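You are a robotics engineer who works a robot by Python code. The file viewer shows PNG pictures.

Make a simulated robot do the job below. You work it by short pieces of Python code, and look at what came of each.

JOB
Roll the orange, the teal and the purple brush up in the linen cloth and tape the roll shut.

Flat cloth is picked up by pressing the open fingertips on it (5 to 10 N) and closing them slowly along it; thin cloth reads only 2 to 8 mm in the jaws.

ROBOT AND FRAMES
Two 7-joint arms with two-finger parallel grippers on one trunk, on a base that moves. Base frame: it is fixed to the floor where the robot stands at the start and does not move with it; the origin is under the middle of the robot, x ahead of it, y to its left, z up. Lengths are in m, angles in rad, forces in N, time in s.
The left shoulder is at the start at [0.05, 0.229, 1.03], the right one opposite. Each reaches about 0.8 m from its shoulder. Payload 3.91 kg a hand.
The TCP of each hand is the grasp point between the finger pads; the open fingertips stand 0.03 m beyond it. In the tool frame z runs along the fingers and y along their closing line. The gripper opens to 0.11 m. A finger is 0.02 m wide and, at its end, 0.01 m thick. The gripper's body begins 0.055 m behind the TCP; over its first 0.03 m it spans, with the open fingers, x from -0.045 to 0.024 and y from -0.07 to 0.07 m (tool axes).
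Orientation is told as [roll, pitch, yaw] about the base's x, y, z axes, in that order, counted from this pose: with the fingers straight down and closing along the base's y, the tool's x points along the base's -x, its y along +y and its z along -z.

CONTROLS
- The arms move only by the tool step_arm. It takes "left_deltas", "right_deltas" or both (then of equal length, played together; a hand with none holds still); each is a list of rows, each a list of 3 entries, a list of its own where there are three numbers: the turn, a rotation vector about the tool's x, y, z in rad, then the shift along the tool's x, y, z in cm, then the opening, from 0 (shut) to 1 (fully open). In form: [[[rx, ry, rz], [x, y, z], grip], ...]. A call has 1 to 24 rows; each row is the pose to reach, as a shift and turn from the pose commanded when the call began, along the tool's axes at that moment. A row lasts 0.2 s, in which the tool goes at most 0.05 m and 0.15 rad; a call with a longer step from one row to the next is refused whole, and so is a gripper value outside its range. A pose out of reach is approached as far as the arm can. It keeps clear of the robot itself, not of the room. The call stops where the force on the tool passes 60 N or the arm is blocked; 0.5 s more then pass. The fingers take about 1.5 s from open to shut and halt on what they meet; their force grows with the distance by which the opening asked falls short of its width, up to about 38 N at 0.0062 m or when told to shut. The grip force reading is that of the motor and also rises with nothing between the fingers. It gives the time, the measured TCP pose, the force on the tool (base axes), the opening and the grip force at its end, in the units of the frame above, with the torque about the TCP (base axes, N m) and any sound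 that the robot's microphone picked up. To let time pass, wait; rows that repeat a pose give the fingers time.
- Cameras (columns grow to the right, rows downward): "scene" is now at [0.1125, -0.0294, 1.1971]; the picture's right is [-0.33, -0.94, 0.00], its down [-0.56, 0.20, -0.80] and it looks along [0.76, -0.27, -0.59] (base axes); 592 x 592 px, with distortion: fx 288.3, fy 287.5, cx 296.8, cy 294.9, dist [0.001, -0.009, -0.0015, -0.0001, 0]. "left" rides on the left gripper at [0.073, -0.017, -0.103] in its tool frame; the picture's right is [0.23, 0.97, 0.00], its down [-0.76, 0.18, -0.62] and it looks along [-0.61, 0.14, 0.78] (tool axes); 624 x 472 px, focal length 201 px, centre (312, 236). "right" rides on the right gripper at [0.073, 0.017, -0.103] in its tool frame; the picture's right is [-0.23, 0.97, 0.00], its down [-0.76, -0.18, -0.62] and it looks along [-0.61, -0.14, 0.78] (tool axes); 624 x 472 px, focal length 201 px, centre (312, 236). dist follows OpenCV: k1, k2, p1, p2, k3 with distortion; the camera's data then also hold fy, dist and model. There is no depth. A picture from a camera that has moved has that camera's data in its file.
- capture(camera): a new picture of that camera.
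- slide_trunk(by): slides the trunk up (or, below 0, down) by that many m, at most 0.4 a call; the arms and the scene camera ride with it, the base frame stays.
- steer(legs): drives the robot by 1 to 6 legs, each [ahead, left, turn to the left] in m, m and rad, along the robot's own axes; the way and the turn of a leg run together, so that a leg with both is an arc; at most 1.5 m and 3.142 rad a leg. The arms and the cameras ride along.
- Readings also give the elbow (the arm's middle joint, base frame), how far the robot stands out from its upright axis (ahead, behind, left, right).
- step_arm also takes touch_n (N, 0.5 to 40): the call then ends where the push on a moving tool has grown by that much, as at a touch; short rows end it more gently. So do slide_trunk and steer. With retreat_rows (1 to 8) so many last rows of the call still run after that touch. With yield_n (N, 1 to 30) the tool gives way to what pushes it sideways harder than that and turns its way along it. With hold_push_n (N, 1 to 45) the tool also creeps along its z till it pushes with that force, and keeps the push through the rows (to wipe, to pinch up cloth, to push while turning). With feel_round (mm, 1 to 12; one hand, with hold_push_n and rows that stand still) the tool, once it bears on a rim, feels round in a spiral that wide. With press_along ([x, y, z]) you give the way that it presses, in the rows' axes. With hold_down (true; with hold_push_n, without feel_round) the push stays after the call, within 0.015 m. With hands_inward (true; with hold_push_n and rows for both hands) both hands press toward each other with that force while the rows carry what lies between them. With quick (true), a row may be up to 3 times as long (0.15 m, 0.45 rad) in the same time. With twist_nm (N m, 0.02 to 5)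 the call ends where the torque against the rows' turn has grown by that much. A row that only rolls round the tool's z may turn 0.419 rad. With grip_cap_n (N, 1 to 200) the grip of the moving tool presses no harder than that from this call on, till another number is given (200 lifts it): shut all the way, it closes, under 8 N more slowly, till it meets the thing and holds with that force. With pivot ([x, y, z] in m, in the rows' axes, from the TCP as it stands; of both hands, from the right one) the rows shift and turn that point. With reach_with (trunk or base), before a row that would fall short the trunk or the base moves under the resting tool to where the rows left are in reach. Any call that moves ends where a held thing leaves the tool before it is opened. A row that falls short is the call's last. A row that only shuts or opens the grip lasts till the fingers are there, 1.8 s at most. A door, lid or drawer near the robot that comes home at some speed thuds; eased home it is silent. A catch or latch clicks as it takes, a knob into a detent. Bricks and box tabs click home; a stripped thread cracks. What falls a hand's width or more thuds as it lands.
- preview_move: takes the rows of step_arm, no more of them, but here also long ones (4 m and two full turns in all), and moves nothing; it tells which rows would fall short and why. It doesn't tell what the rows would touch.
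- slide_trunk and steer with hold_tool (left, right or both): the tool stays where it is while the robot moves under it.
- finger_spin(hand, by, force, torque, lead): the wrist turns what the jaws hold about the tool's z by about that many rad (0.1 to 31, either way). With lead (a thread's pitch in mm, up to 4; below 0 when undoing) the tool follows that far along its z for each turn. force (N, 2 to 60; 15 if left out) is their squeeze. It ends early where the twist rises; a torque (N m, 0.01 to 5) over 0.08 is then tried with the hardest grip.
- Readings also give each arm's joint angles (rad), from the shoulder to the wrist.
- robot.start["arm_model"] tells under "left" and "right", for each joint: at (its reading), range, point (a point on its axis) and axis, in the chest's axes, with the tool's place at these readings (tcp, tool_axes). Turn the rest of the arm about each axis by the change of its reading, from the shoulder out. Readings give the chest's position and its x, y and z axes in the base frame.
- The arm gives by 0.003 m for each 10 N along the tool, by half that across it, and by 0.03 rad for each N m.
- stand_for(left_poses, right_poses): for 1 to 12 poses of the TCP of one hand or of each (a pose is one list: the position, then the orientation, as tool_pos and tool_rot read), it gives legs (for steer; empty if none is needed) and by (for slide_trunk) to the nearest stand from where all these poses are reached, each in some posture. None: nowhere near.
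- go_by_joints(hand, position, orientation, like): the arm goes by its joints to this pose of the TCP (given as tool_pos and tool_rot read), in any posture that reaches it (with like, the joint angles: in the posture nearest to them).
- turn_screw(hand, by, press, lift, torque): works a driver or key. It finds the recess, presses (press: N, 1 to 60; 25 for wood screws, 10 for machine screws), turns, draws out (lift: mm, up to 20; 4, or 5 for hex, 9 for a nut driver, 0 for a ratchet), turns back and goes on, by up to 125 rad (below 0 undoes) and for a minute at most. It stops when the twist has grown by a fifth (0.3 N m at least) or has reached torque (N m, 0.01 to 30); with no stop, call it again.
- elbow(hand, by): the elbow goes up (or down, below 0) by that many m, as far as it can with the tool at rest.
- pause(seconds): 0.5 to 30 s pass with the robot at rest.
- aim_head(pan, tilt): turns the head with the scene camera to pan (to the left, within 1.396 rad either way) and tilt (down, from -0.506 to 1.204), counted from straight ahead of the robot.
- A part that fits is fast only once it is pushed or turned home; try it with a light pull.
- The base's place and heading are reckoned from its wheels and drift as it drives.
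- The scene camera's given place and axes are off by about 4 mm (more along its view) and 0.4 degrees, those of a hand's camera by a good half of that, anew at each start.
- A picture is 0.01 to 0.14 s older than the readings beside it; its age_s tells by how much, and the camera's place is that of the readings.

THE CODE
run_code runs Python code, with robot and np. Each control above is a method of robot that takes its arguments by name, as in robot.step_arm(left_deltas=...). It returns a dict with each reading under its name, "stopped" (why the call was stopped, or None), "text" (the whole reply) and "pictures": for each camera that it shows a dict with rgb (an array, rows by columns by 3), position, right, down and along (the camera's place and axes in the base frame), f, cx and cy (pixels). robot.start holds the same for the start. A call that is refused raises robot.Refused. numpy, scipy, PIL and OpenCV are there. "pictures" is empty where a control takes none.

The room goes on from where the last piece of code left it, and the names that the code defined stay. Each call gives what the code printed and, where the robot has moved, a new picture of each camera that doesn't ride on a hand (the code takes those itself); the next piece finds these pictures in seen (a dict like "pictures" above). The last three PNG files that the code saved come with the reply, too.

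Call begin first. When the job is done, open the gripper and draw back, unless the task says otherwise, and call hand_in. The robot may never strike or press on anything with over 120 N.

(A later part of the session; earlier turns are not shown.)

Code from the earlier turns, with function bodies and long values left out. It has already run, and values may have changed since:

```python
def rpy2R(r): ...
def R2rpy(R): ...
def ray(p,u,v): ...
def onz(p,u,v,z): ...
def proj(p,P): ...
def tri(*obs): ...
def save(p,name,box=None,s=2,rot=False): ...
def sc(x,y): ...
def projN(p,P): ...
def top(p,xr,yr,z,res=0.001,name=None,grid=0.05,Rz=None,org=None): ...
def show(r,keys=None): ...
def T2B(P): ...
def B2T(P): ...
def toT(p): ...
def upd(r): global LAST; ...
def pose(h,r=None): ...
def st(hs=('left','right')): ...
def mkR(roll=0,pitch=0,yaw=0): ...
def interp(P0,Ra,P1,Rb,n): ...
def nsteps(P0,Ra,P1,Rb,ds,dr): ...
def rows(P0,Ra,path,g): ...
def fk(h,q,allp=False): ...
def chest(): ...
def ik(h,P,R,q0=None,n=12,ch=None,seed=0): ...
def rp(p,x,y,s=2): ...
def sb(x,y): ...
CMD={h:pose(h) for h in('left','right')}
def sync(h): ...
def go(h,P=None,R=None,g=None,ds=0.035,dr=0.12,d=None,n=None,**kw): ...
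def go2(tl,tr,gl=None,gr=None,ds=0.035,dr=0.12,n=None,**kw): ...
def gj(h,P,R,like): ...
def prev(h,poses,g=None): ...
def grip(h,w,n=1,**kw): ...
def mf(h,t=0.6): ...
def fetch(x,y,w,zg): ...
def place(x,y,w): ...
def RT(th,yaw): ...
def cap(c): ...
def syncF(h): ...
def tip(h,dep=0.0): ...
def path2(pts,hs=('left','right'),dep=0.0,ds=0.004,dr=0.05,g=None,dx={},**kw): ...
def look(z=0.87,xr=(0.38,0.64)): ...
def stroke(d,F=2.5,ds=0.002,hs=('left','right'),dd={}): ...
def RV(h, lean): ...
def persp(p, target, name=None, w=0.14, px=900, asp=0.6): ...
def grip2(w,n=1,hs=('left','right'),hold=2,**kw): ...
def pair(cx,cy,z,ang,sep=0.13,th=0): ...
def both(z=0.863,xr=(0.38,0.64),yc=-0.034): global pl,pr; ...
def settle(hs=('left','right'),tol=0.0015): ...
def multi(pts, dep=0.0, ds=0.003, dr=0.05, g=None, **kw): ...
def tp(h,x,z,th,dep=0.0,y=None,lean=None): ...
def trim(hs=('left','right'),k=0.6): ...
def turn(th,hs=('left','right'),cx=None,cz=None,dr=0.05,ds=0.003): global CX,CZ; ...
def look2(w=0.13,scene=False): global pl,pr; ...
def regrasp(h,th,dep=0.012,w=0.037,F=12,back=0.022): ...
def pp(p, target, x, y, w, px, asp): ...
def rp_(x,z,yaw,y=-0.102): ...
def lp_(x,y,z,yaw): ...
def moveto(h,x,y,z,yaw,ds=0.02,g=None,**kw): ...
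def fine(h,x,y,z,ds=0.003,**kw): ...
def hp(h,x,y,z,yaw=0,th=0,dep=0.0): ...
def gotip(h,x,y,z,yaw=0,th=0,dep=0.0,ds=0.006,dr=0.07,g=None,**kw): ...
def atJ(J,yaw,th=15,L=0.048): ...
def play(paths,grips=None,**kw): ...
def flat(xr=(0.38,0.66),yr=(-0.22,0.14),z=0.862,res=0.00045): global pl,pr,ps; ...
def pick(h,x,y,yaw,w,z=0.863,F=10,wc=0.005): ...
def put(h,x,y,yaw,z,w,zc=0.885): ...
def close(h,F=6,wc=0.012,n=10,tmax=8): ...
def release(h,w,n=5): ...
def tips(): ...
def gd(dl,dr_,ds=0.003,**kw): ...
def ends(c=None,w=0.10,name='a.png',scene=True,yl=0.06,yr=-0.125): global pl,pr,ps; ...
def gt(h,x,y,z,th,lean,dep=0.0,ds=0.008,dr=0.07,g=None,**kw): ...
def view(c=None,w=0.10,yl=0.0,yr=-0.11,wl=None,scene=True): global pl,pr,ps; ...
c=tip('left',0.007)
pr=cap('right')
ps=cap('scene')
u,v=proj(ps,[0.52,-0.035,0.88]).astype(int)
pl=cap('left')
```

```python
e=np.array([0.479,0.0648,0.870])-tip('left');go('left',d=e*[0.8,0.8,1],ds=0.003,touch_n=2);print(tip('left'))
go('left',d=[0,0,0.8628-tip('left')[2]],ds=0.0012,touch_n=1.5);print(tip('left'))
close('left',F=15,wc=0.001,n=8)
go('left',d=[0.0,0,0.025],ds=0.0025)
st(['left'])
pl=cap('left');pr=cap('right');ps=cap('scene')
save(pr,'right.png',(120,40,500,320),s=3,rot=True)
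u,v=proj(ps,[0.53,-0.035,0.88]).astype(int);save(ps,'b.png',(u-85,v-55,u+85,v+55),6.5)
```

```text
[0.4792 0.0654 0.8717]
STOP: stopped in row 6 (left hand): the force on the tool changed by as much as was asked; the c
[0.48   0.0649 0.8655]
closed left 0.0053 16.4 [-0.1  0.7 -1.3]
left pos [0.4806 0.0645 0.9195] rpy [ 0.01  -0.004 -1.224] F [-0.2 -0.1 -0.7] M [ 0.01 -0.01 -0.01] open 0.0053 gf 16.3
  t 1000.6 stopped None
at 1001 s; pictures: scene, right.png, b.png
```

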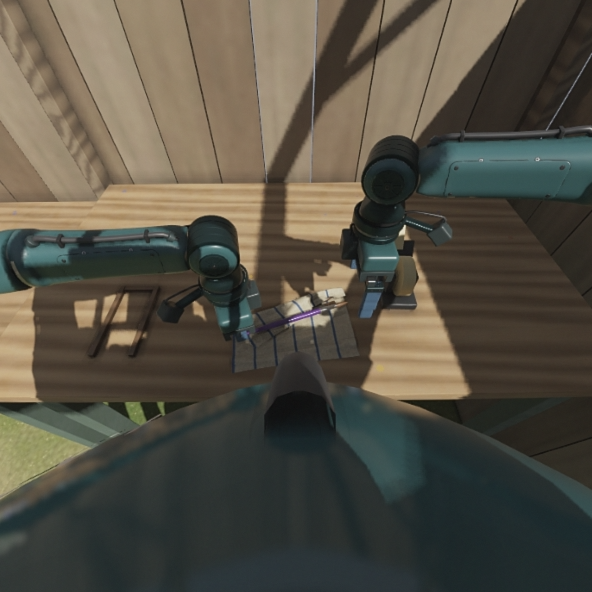

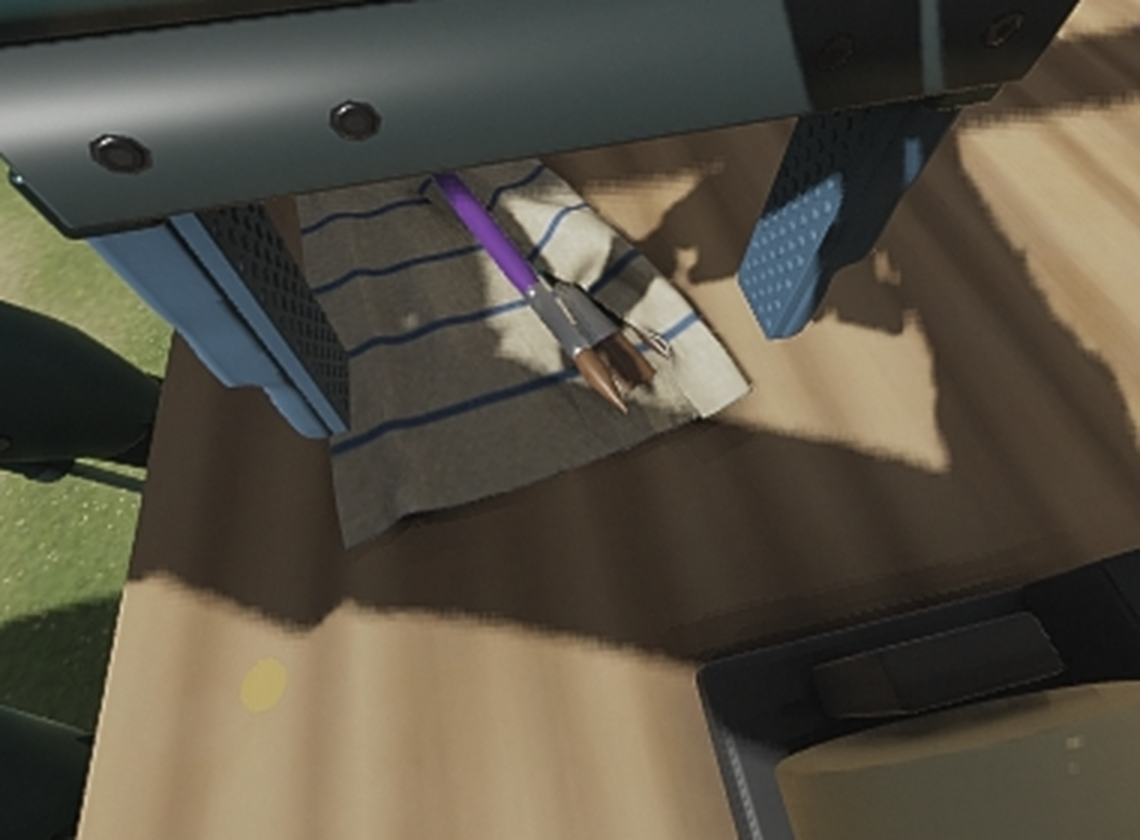

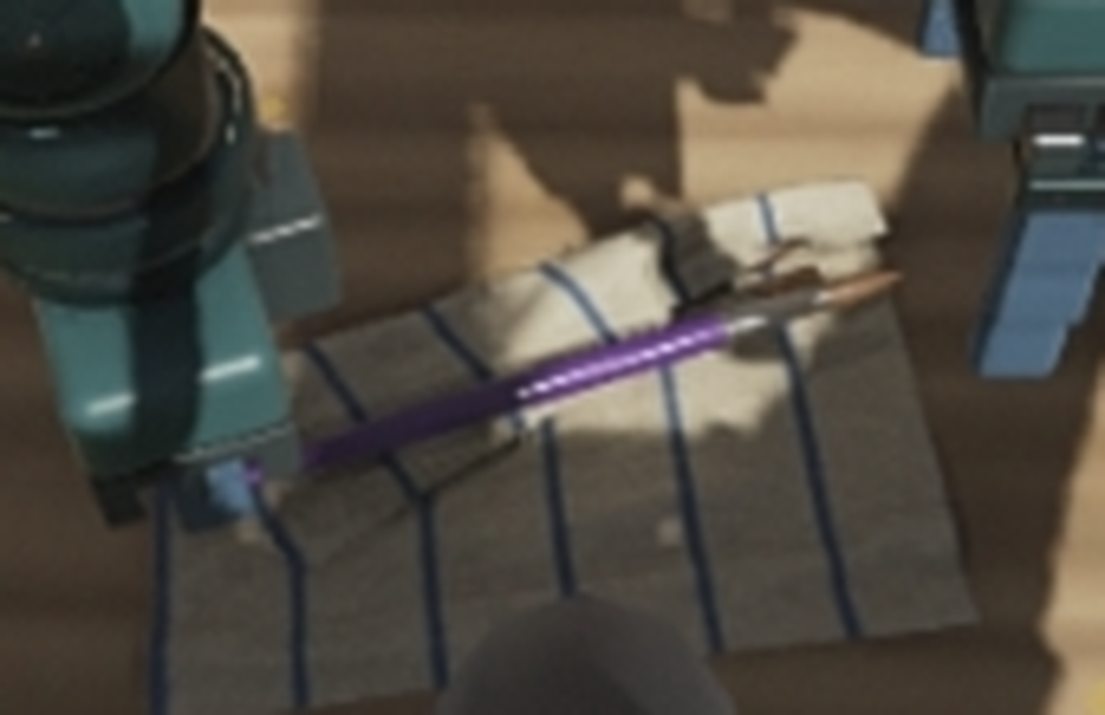

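```python
go('left',d=[0,0,0.02],ds=0.004)
moveto('left',0.60,0.15,0.91,10,ds=0.012)
moveto('left',0.72,0.17,0.89,0,ds=0.012)
moveto('left',0.72,0.17,0.870,0,ds=0.004,touch_n=1.5)
go('left',d=[0,0,0.8645-tip('left')[2]],ds=0.001,touch_n=1.3);print(tip('left'))
release('left',0.015);go('left',d=[0,0,0.04],ds=0.006);sync('left')
gt('left',0.52,0.07,0.93,0,0,ds=0.025,g=0.10,grip_cap_n=200);gt('right',0.55,-0.11,0.92,0,0,ds=0.02,g=0.10);settle()
flat(xr=(0.44,0.64),yr=(-0.18,0.12),z=0.866,res=0.0004)
```

```text
[0.7199 0.1701 0.8634]
at 1018 s; pictures: scene, a.png, b.png
```

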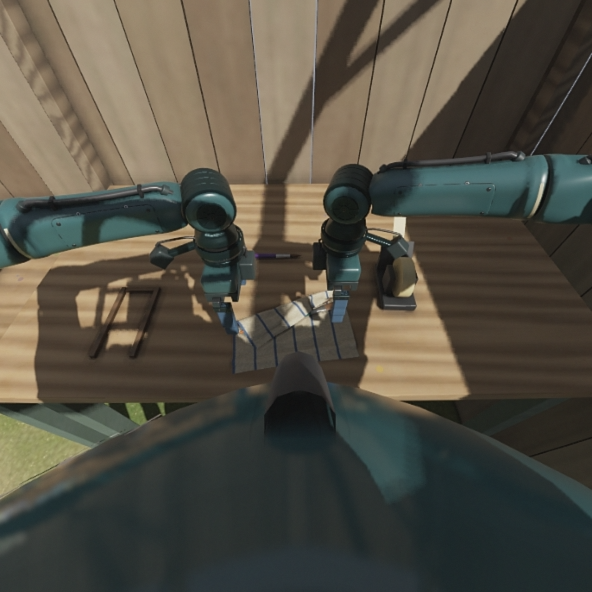

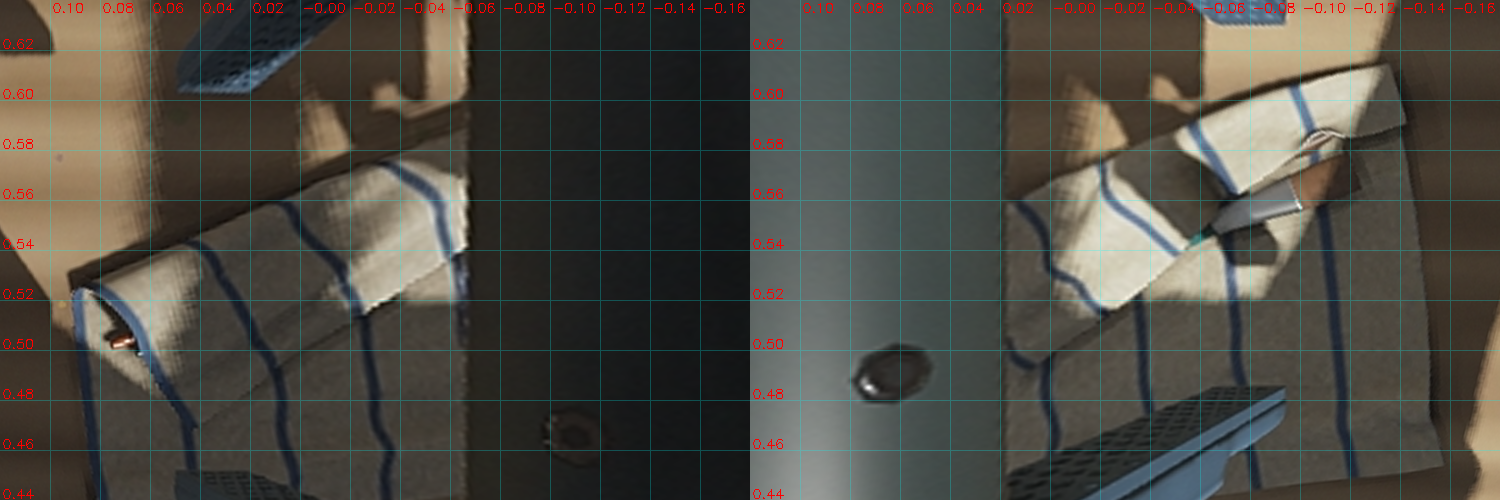

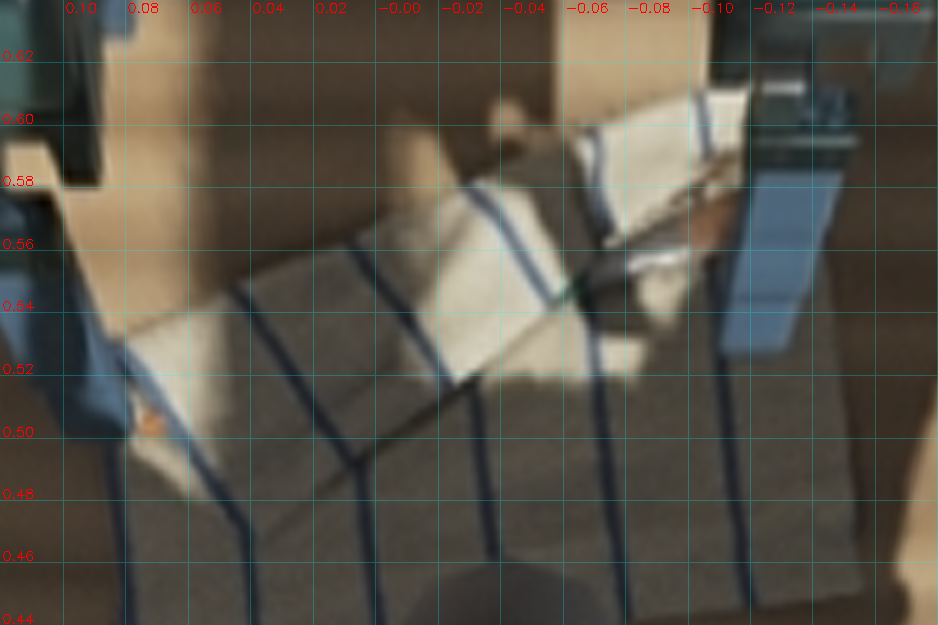

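```python
sync('right');gt('left',0.50,0.14,0.95,0,10,ds=0.02)
moveto('right',0.5605,-0.095,0.885,21.5,g=0.022,ds=0.012);settle(['right']);trim(['right'],0.7)
pr=cap('right');top(pr,(0.53,0.61),(-0.14,-0.06),0.865,res=0.0001,grid=0.01,name='a.png');print(tip('right'))
```

```text
[ 0.559  -0.0961  0.8855]
at 1026 s; pictures: scene, a.png
```

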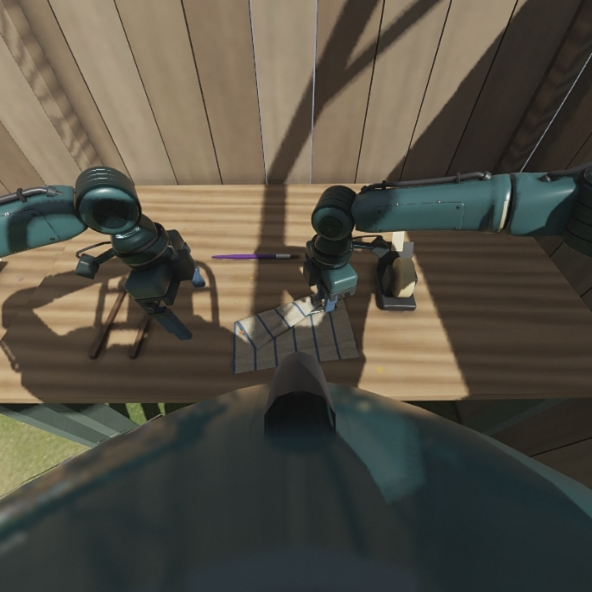

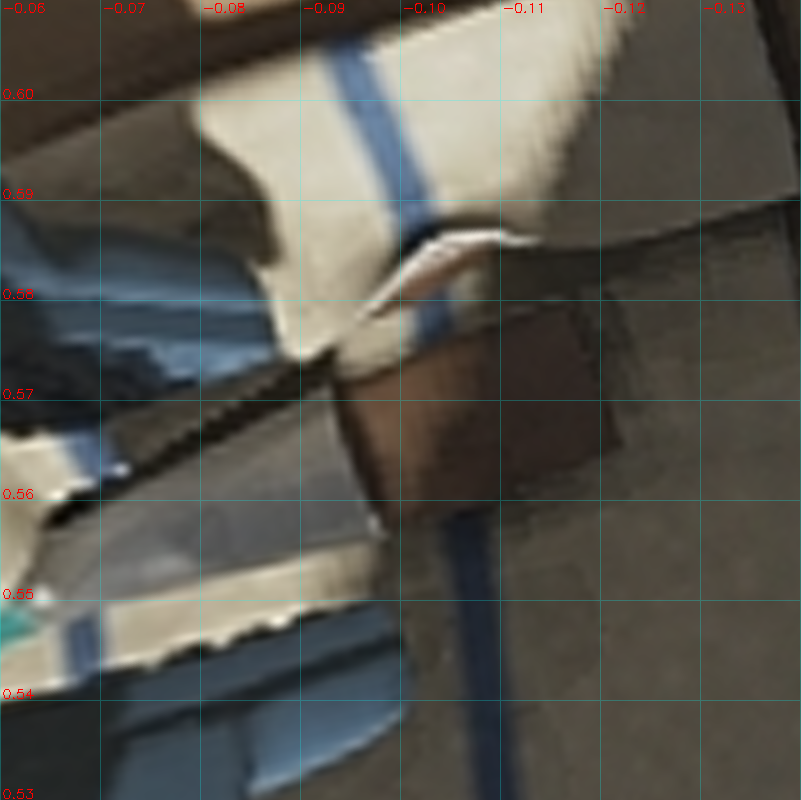

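```python
go('right',d=[0,0,0.015],ds=0.008)
moveto('right',0.49,-0.115,0.89,0,g=0.004,ds=0.015);settle(['right']);sync('right')
go('right',d=[0,0,0.866-tip('right')[2]],ds=0.005)
play({'right':[CMD['right']]*8},hold_push_n=4,hold_down=True)
sync('left')
moveto('left',0.5035,0.076,0.885,21,g=0.012,ds=0.015);settle(['left']);trim(['left'],0.7)
pl=cap('left');top(pl,(0.47,0.55),(0.035,0.115),0.865,res=0.0001,grid=0.01,name='a.png');print(tip('left'))
```

```text
[0.5033 0.077  0.886 ]
at 1034 s; pictures: scene, a.png
```

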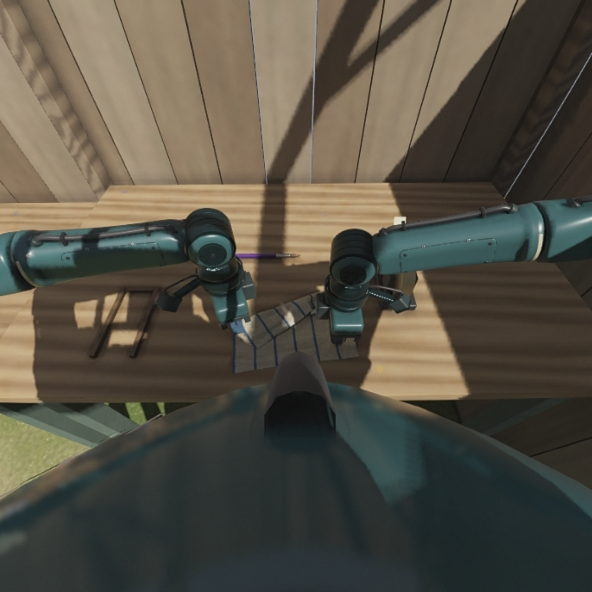

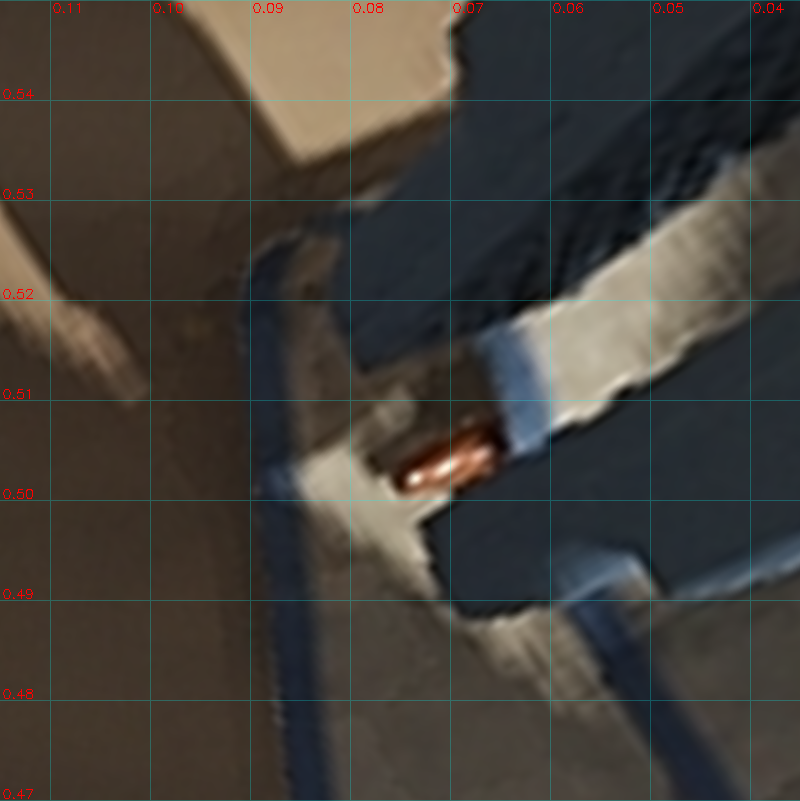

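```python
e=np.array([0.5022,0.0765,0.870])-tip('left');go('left',d=e*[0.8,0.8,1],ds=0.003,touch_n=2);print(tip('left'))
go('left',d=[0,0,0.8622-tip('left')[2]],ds=0.0012,touch_n=1.8);print(tip('left'))
close('left',F=15,wc=0.0005,n=8)
a=np.radians(21);ax=np.array([-np.sin(a),np.cos(a),0]);pv=np.array([np.cos(a),np.sin(a),0])
go('left',d=ax*0.028+[0,0,0.002],ds=0.002,touch_n=2)
go('left',d=pv*0.022+[0,0,0.018],ds=0.002,touch_n=2)
st(['left'])
pl=cap('left');pr=cap('right');ps=cap('scene')
save(pl,'left.png',(60,40,500,320),s=2.6,rot=True)
u,v=proj(ps,[0.53,-0.02,0.88]).astype(int);save(ps,'b.png',(u-85,v-55,u+85,v+55),6.5)
```

```text
[0.5018 0.0745 0.8693]
STOP: stopped in row 6 (left hand): the force on the tool changed by as much as was asked; the c
[0.5023 0.0736 0.8646]
closed left 0.0 29.6 [ 0.7  0.6 -0.3]
left pos [0.514  0.1088 0.9151] rpy [-0.004 -0.007 -1.207] F [-0.2 -0.5  0.9] M [-0.    0.02 -0.03] open 0.0 gf 29.5
  t 1052.6 stopped None
at 1053 s; pictures: scene, left.png, b.png
```

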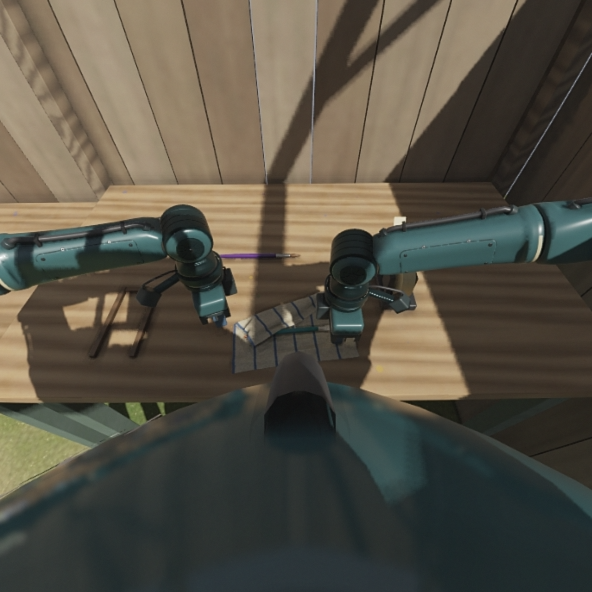

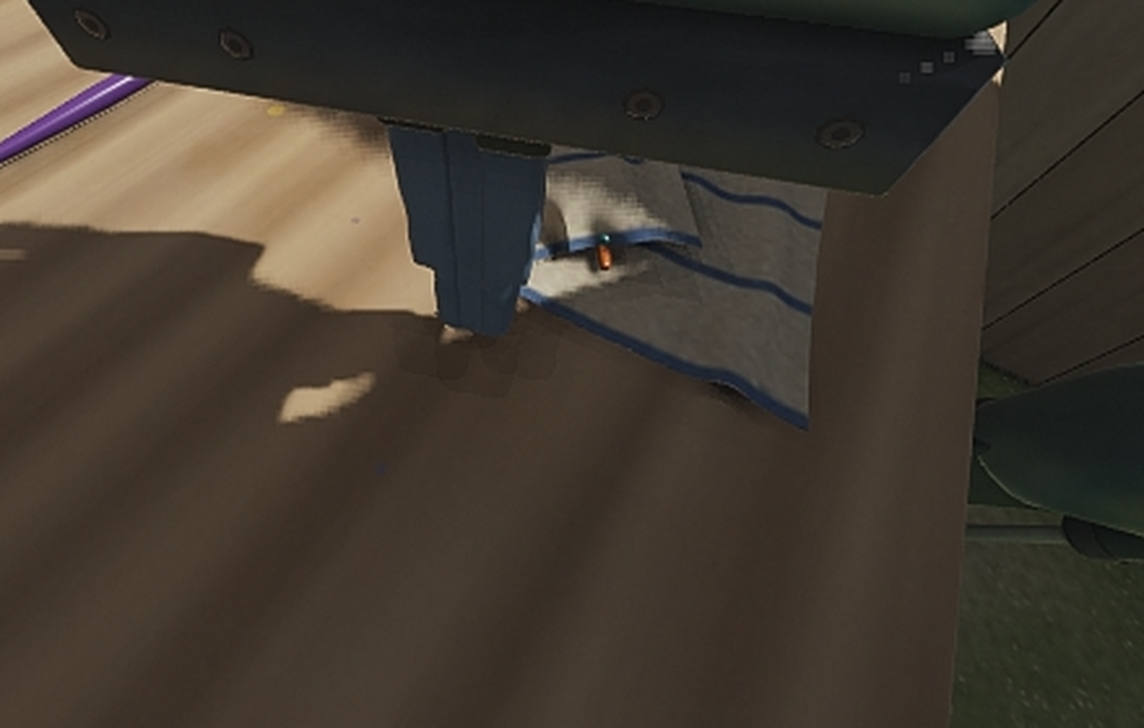

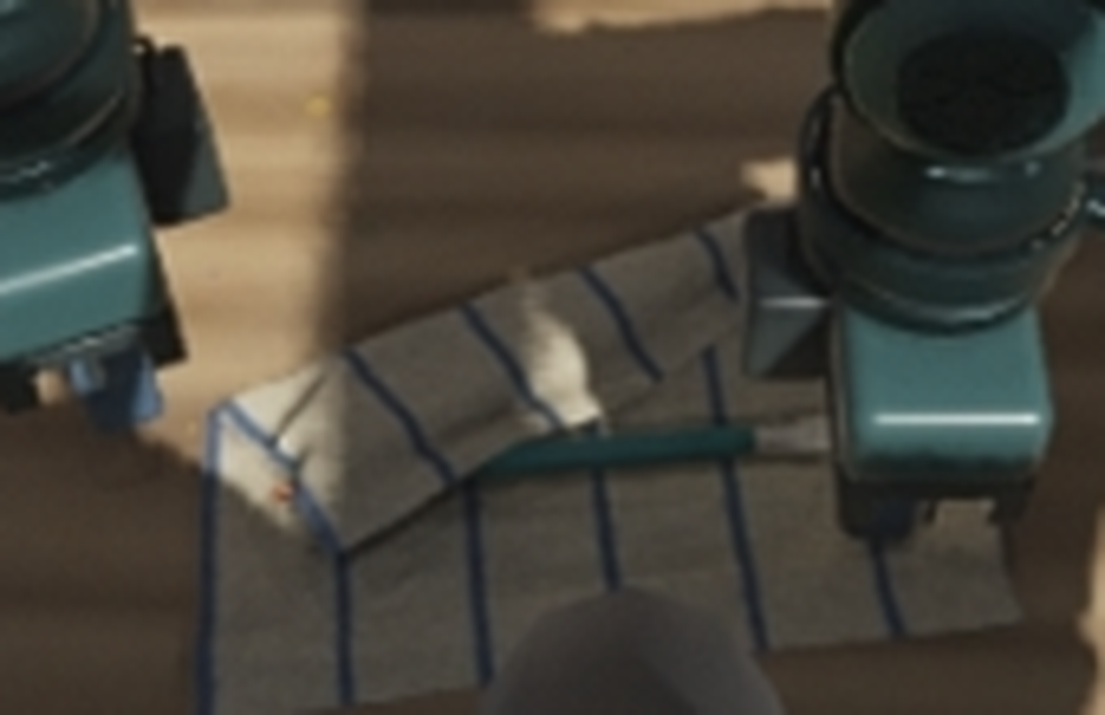

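```python
go('right',d=[0,0,0.05],ds=0.008);sync('right')
gt('left',0.51,0.085,0.92,0,0,ds=0.02,g=0.10,grip_cap_n=200);gt('right',0.53,-0.075,0.92,0,0,ds=0.02,g=0.10);settle()
flat(xr=(0.44,0.64),yr=(-0.18,0.12),z=0.866,res=0.0004)
persp(pl,[0.50,0.06,0.866],'c.png',w=0.07,px=800,asp=0.8)
```

```text
at 1058 s; pictures: scene, a.png, b.png, c.png
```

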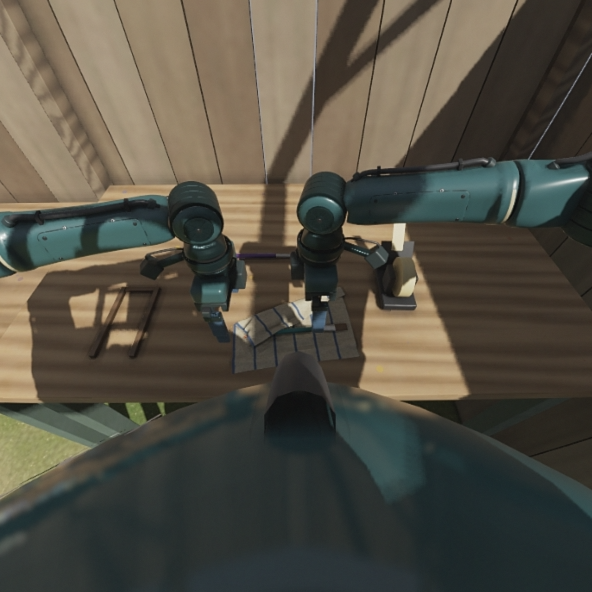

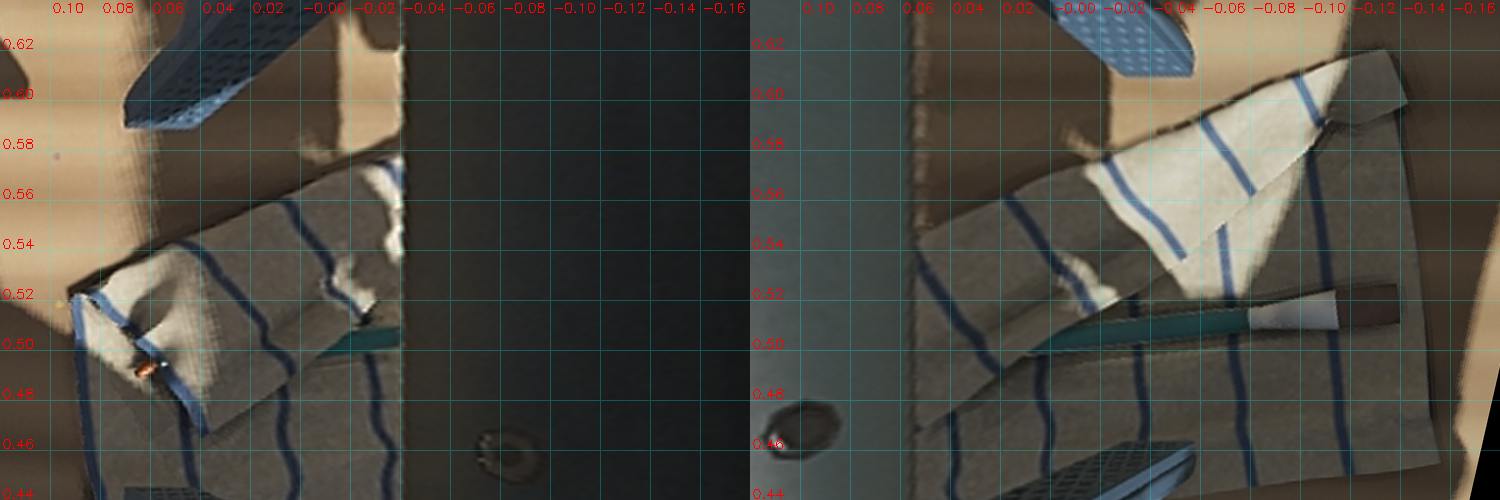

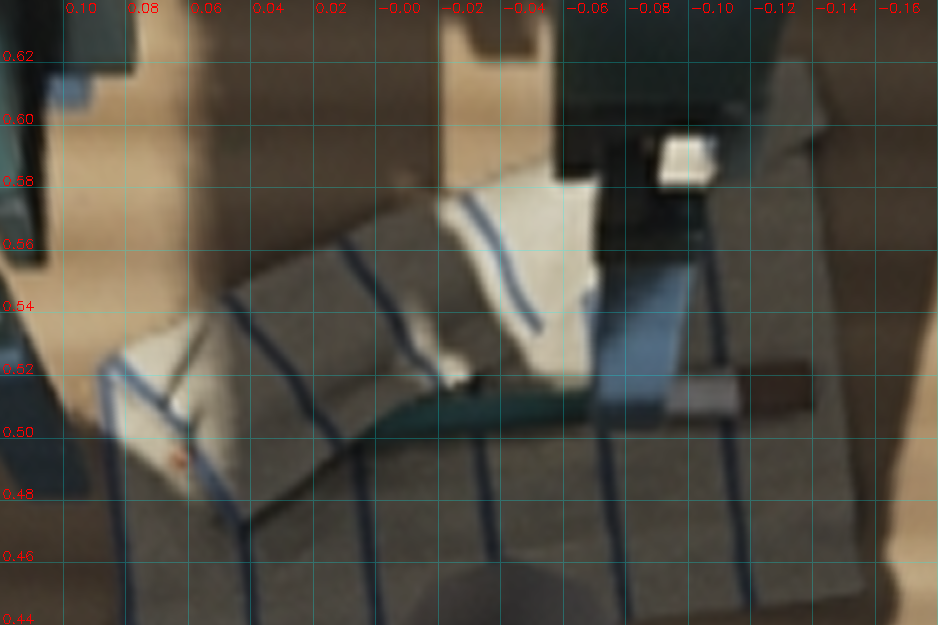

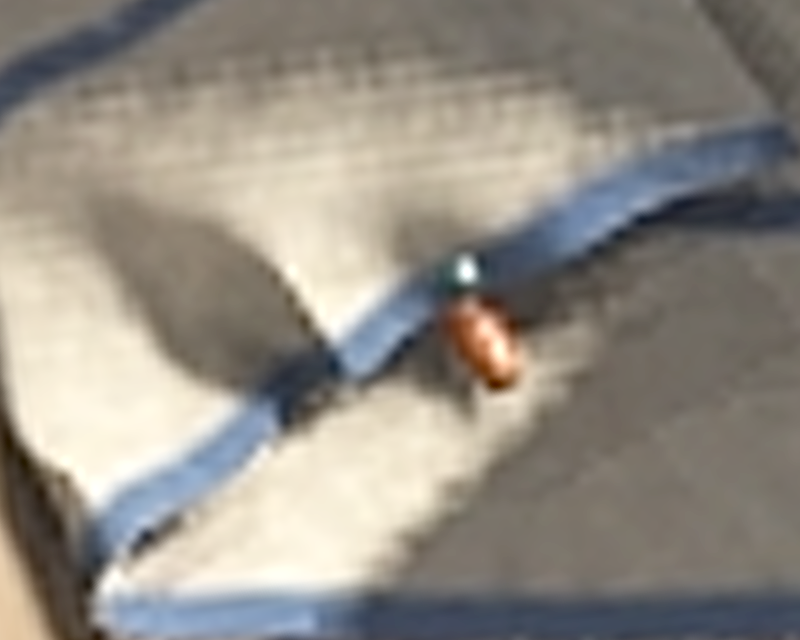

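```python
sync('right');sync('left');gt('left',0.50,0.15,0.93,0,15,ds=0.02)
pick('right',0.5095,-0.062,7,0.02,z=0.8635,wc=0.006,F=14)
go('right',d=[0.004,0,0.012],ds=0.002)
moveto('right',0.545,-0.045,0.877,17,ds=0.003,dr=0.03,touch_n=2)
pl=cap('left');pr=cap('right');ps=cap('scene')
save(pl,'left.png',(100,40,500,320),s=2.6,rot=True)
u,v=proj(ps,[0.55,-0.02,0.88]).astype(int);save(ps,'b.png',(u-85,v-45,u+85,v+65),6.5)
```

```text
at [ 0.5086 -0.0617  0.8667]
open 0.0093 12.6
at 1071 s; pictures: scene, left.png, b.png
```

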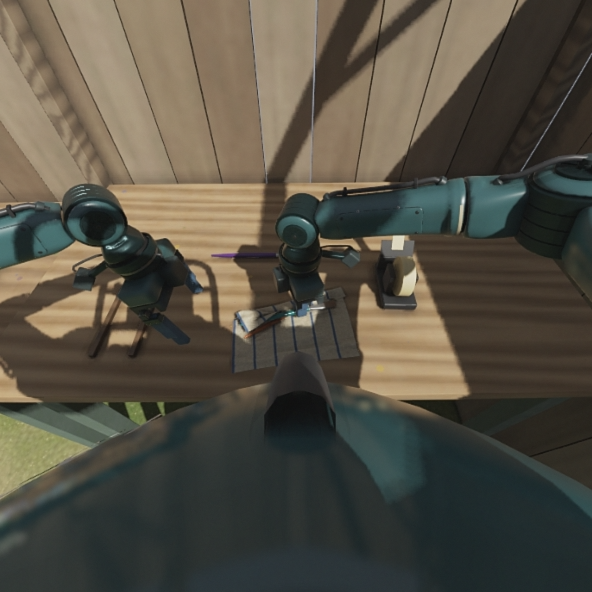

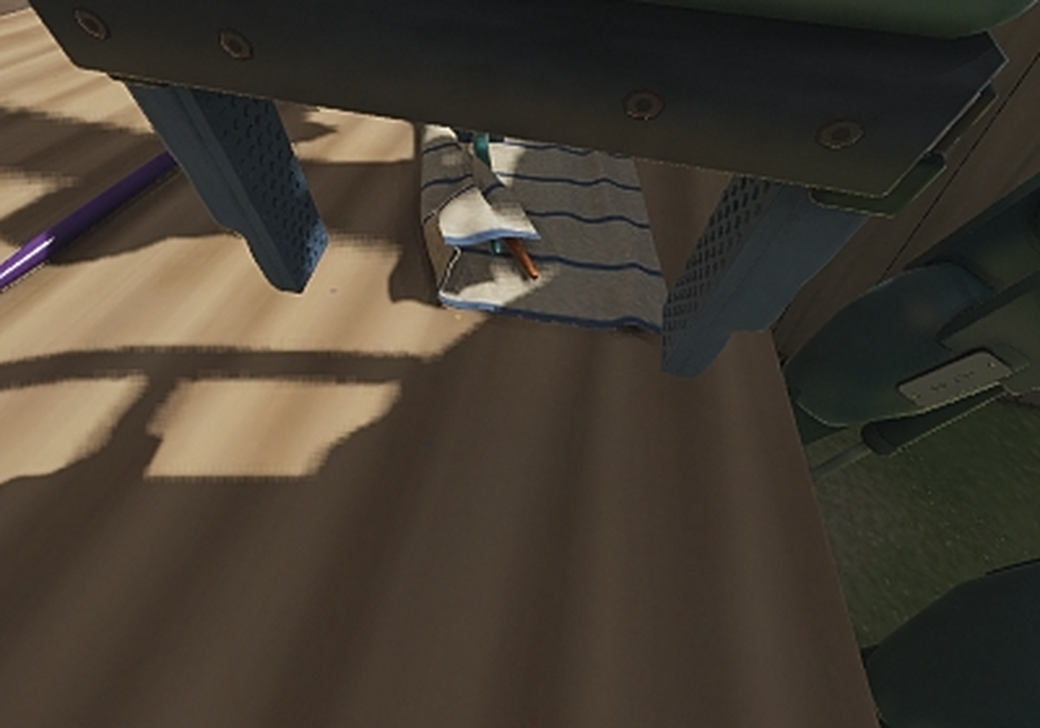

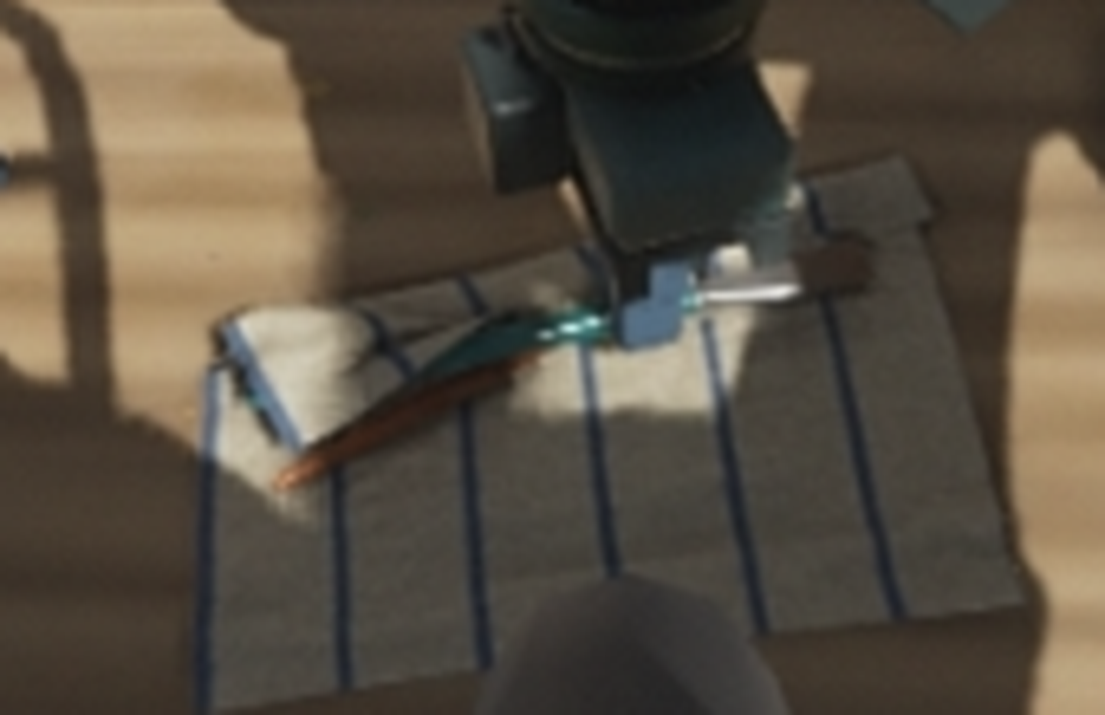

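```python
moveto('right',0.575,-0.02,0.886,14,ds=0.003,dr=0.03,touch_n=2)
moveto('right',0.615,-0.01,0.882,10,ds=0.003,dr=0.03,touch_n=2)
pl=cap('left');pr=cap('right');ps=cap('scene')
save(pl,'left.png',(100,40,500,320),s=2.6,rot=True)
u,v=proj(ps,[0.55,-0.02,0.88]).astype(int);save(ps,'b.png',(u-85,v-45,u+85,v+65),6.5)
```

```text
at 1077 s; pictures: scene, left.png, b.png
```

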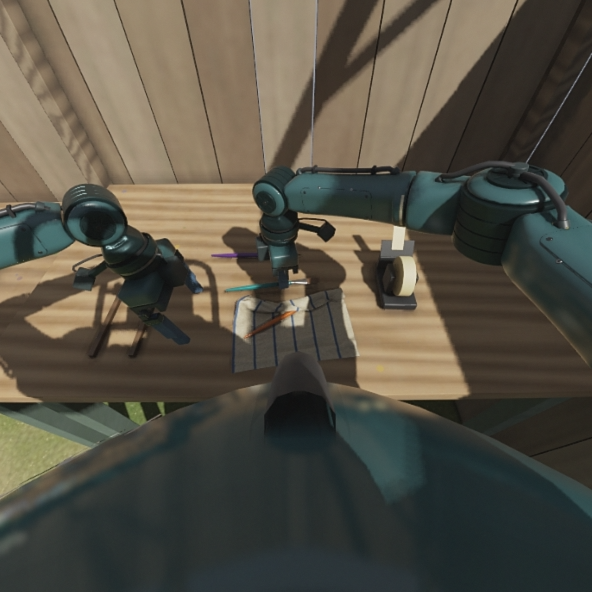

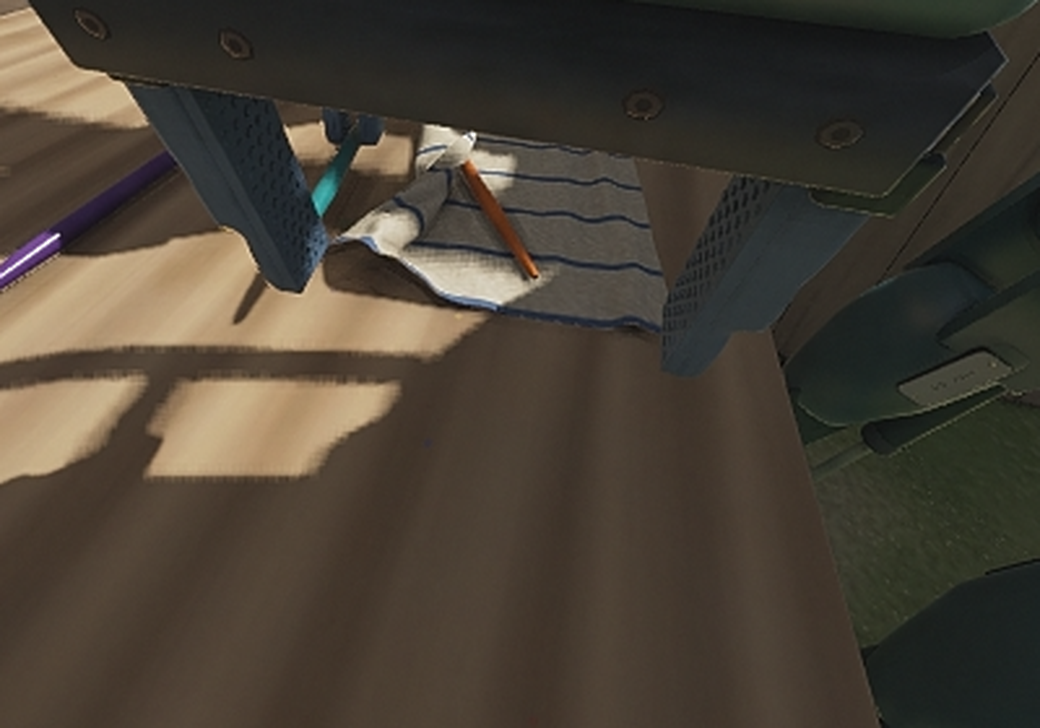

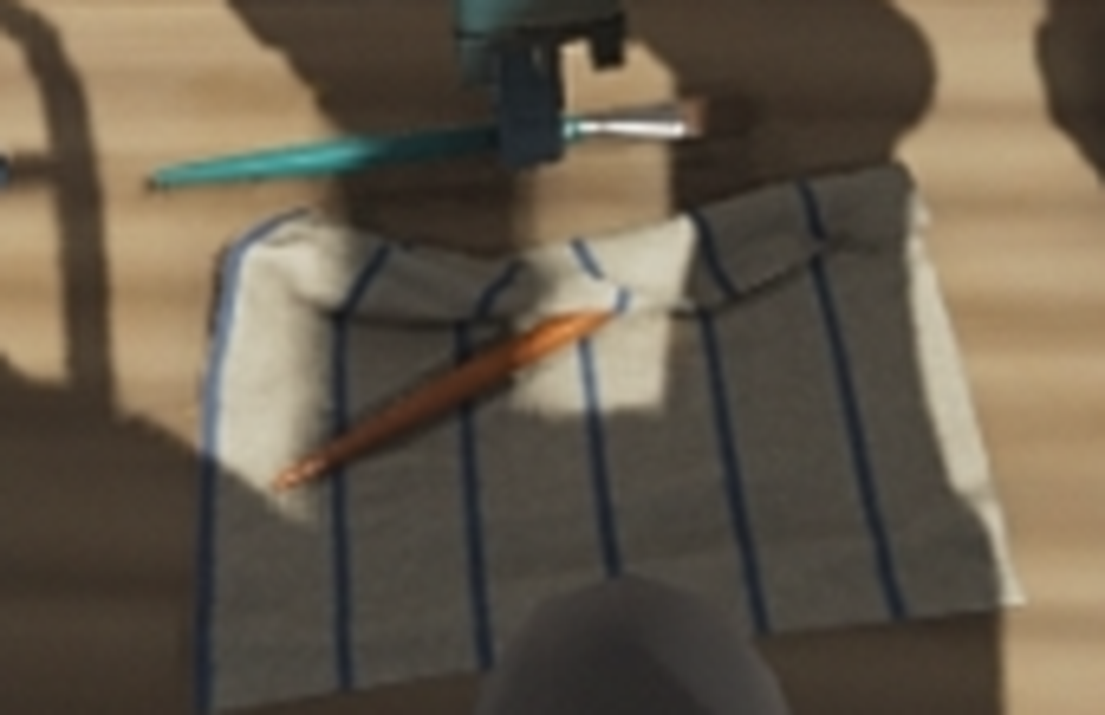

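```python
put('right',0.688,-0.03,0,0.865,0.018,zc=0.885)
sync('right')
gt('right',0.56,-0.11,0.93,0,0,ds=0.02,g=0.10,grip_cap_n=200);gt('left',0.54,0.07,0.93,0,0,ds=0.02,g=0.10);settle()
flat(xr=(0.44,0.74),yr=(-0.18,0.12),z=0.866,res=0.0004)
```

```text
put [ 0.6869 -0.0296  0.8666]
at 1090 s; pictures: scene, a.png, b.png
```

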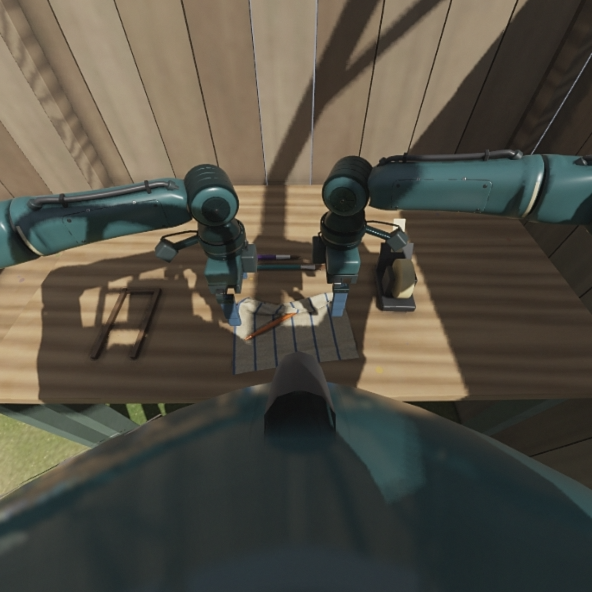

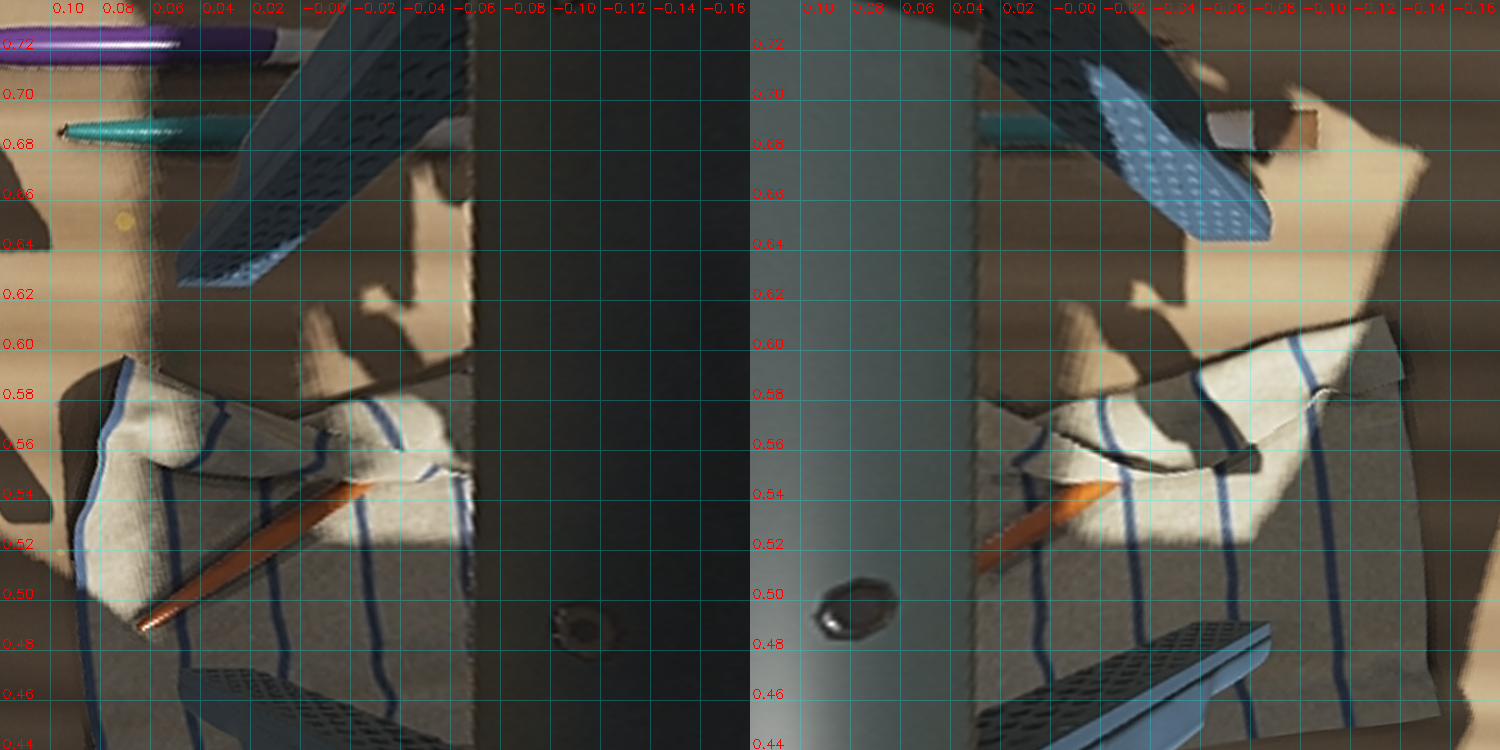

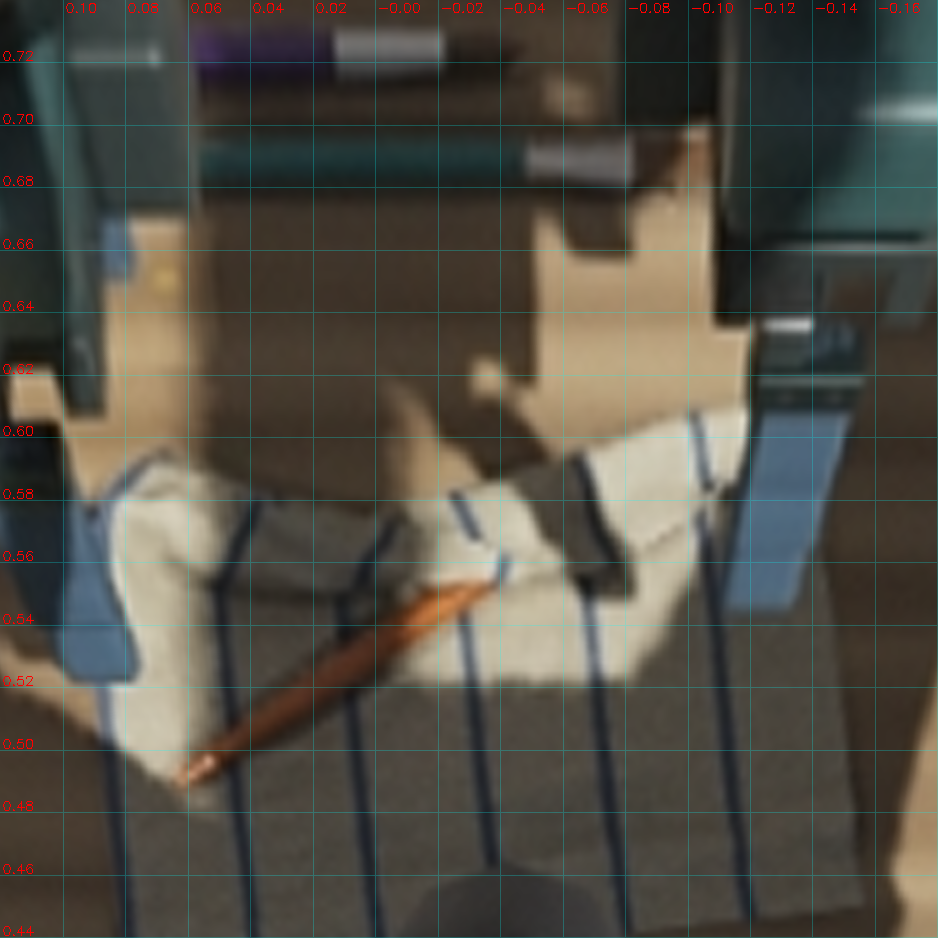

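```python
sync('left');gt('right',0.54,-0.16,0.94,0,0,ds=0.02,g=0.004)
pick('left',0.5195,0.016,32,0.02,z=0.8632,wc=0.005)
a=np.radians(32);ax=np.array([-np.sin(a),np.cos(a),0])
go('left',d=ax*0.06+[0,0,0.002],ds=0.003,touch_n=2)
go('left',d=ax*0.055+[0,0,0.003],ds=0.003,touch_n=2)
go('left',d=[0,0,0.03],ds=0.005)
pr=cap('right');ps=cap('scene')
u,v=proj(ps,[0.53,0.0,0.88]).astype(int);save(ps,'b.png',(u-85,v-45,u+85,v+65),6.5);st(['left'])
```

```text
at [0.5189 0.0162 0.8644]
open 0.009 10.7
left pos [0.4568 0.1146 0.9296] rpy [ 1.000e-03  1.000e-02 -1.021e+00] F [-0.5 -0.8 -0.3] M [ 0.03  0.01 -0.03] open 0.009 gf 10.0
  t 1108.0 stopped None
at 1108 s; pictures: scene, b.png
```

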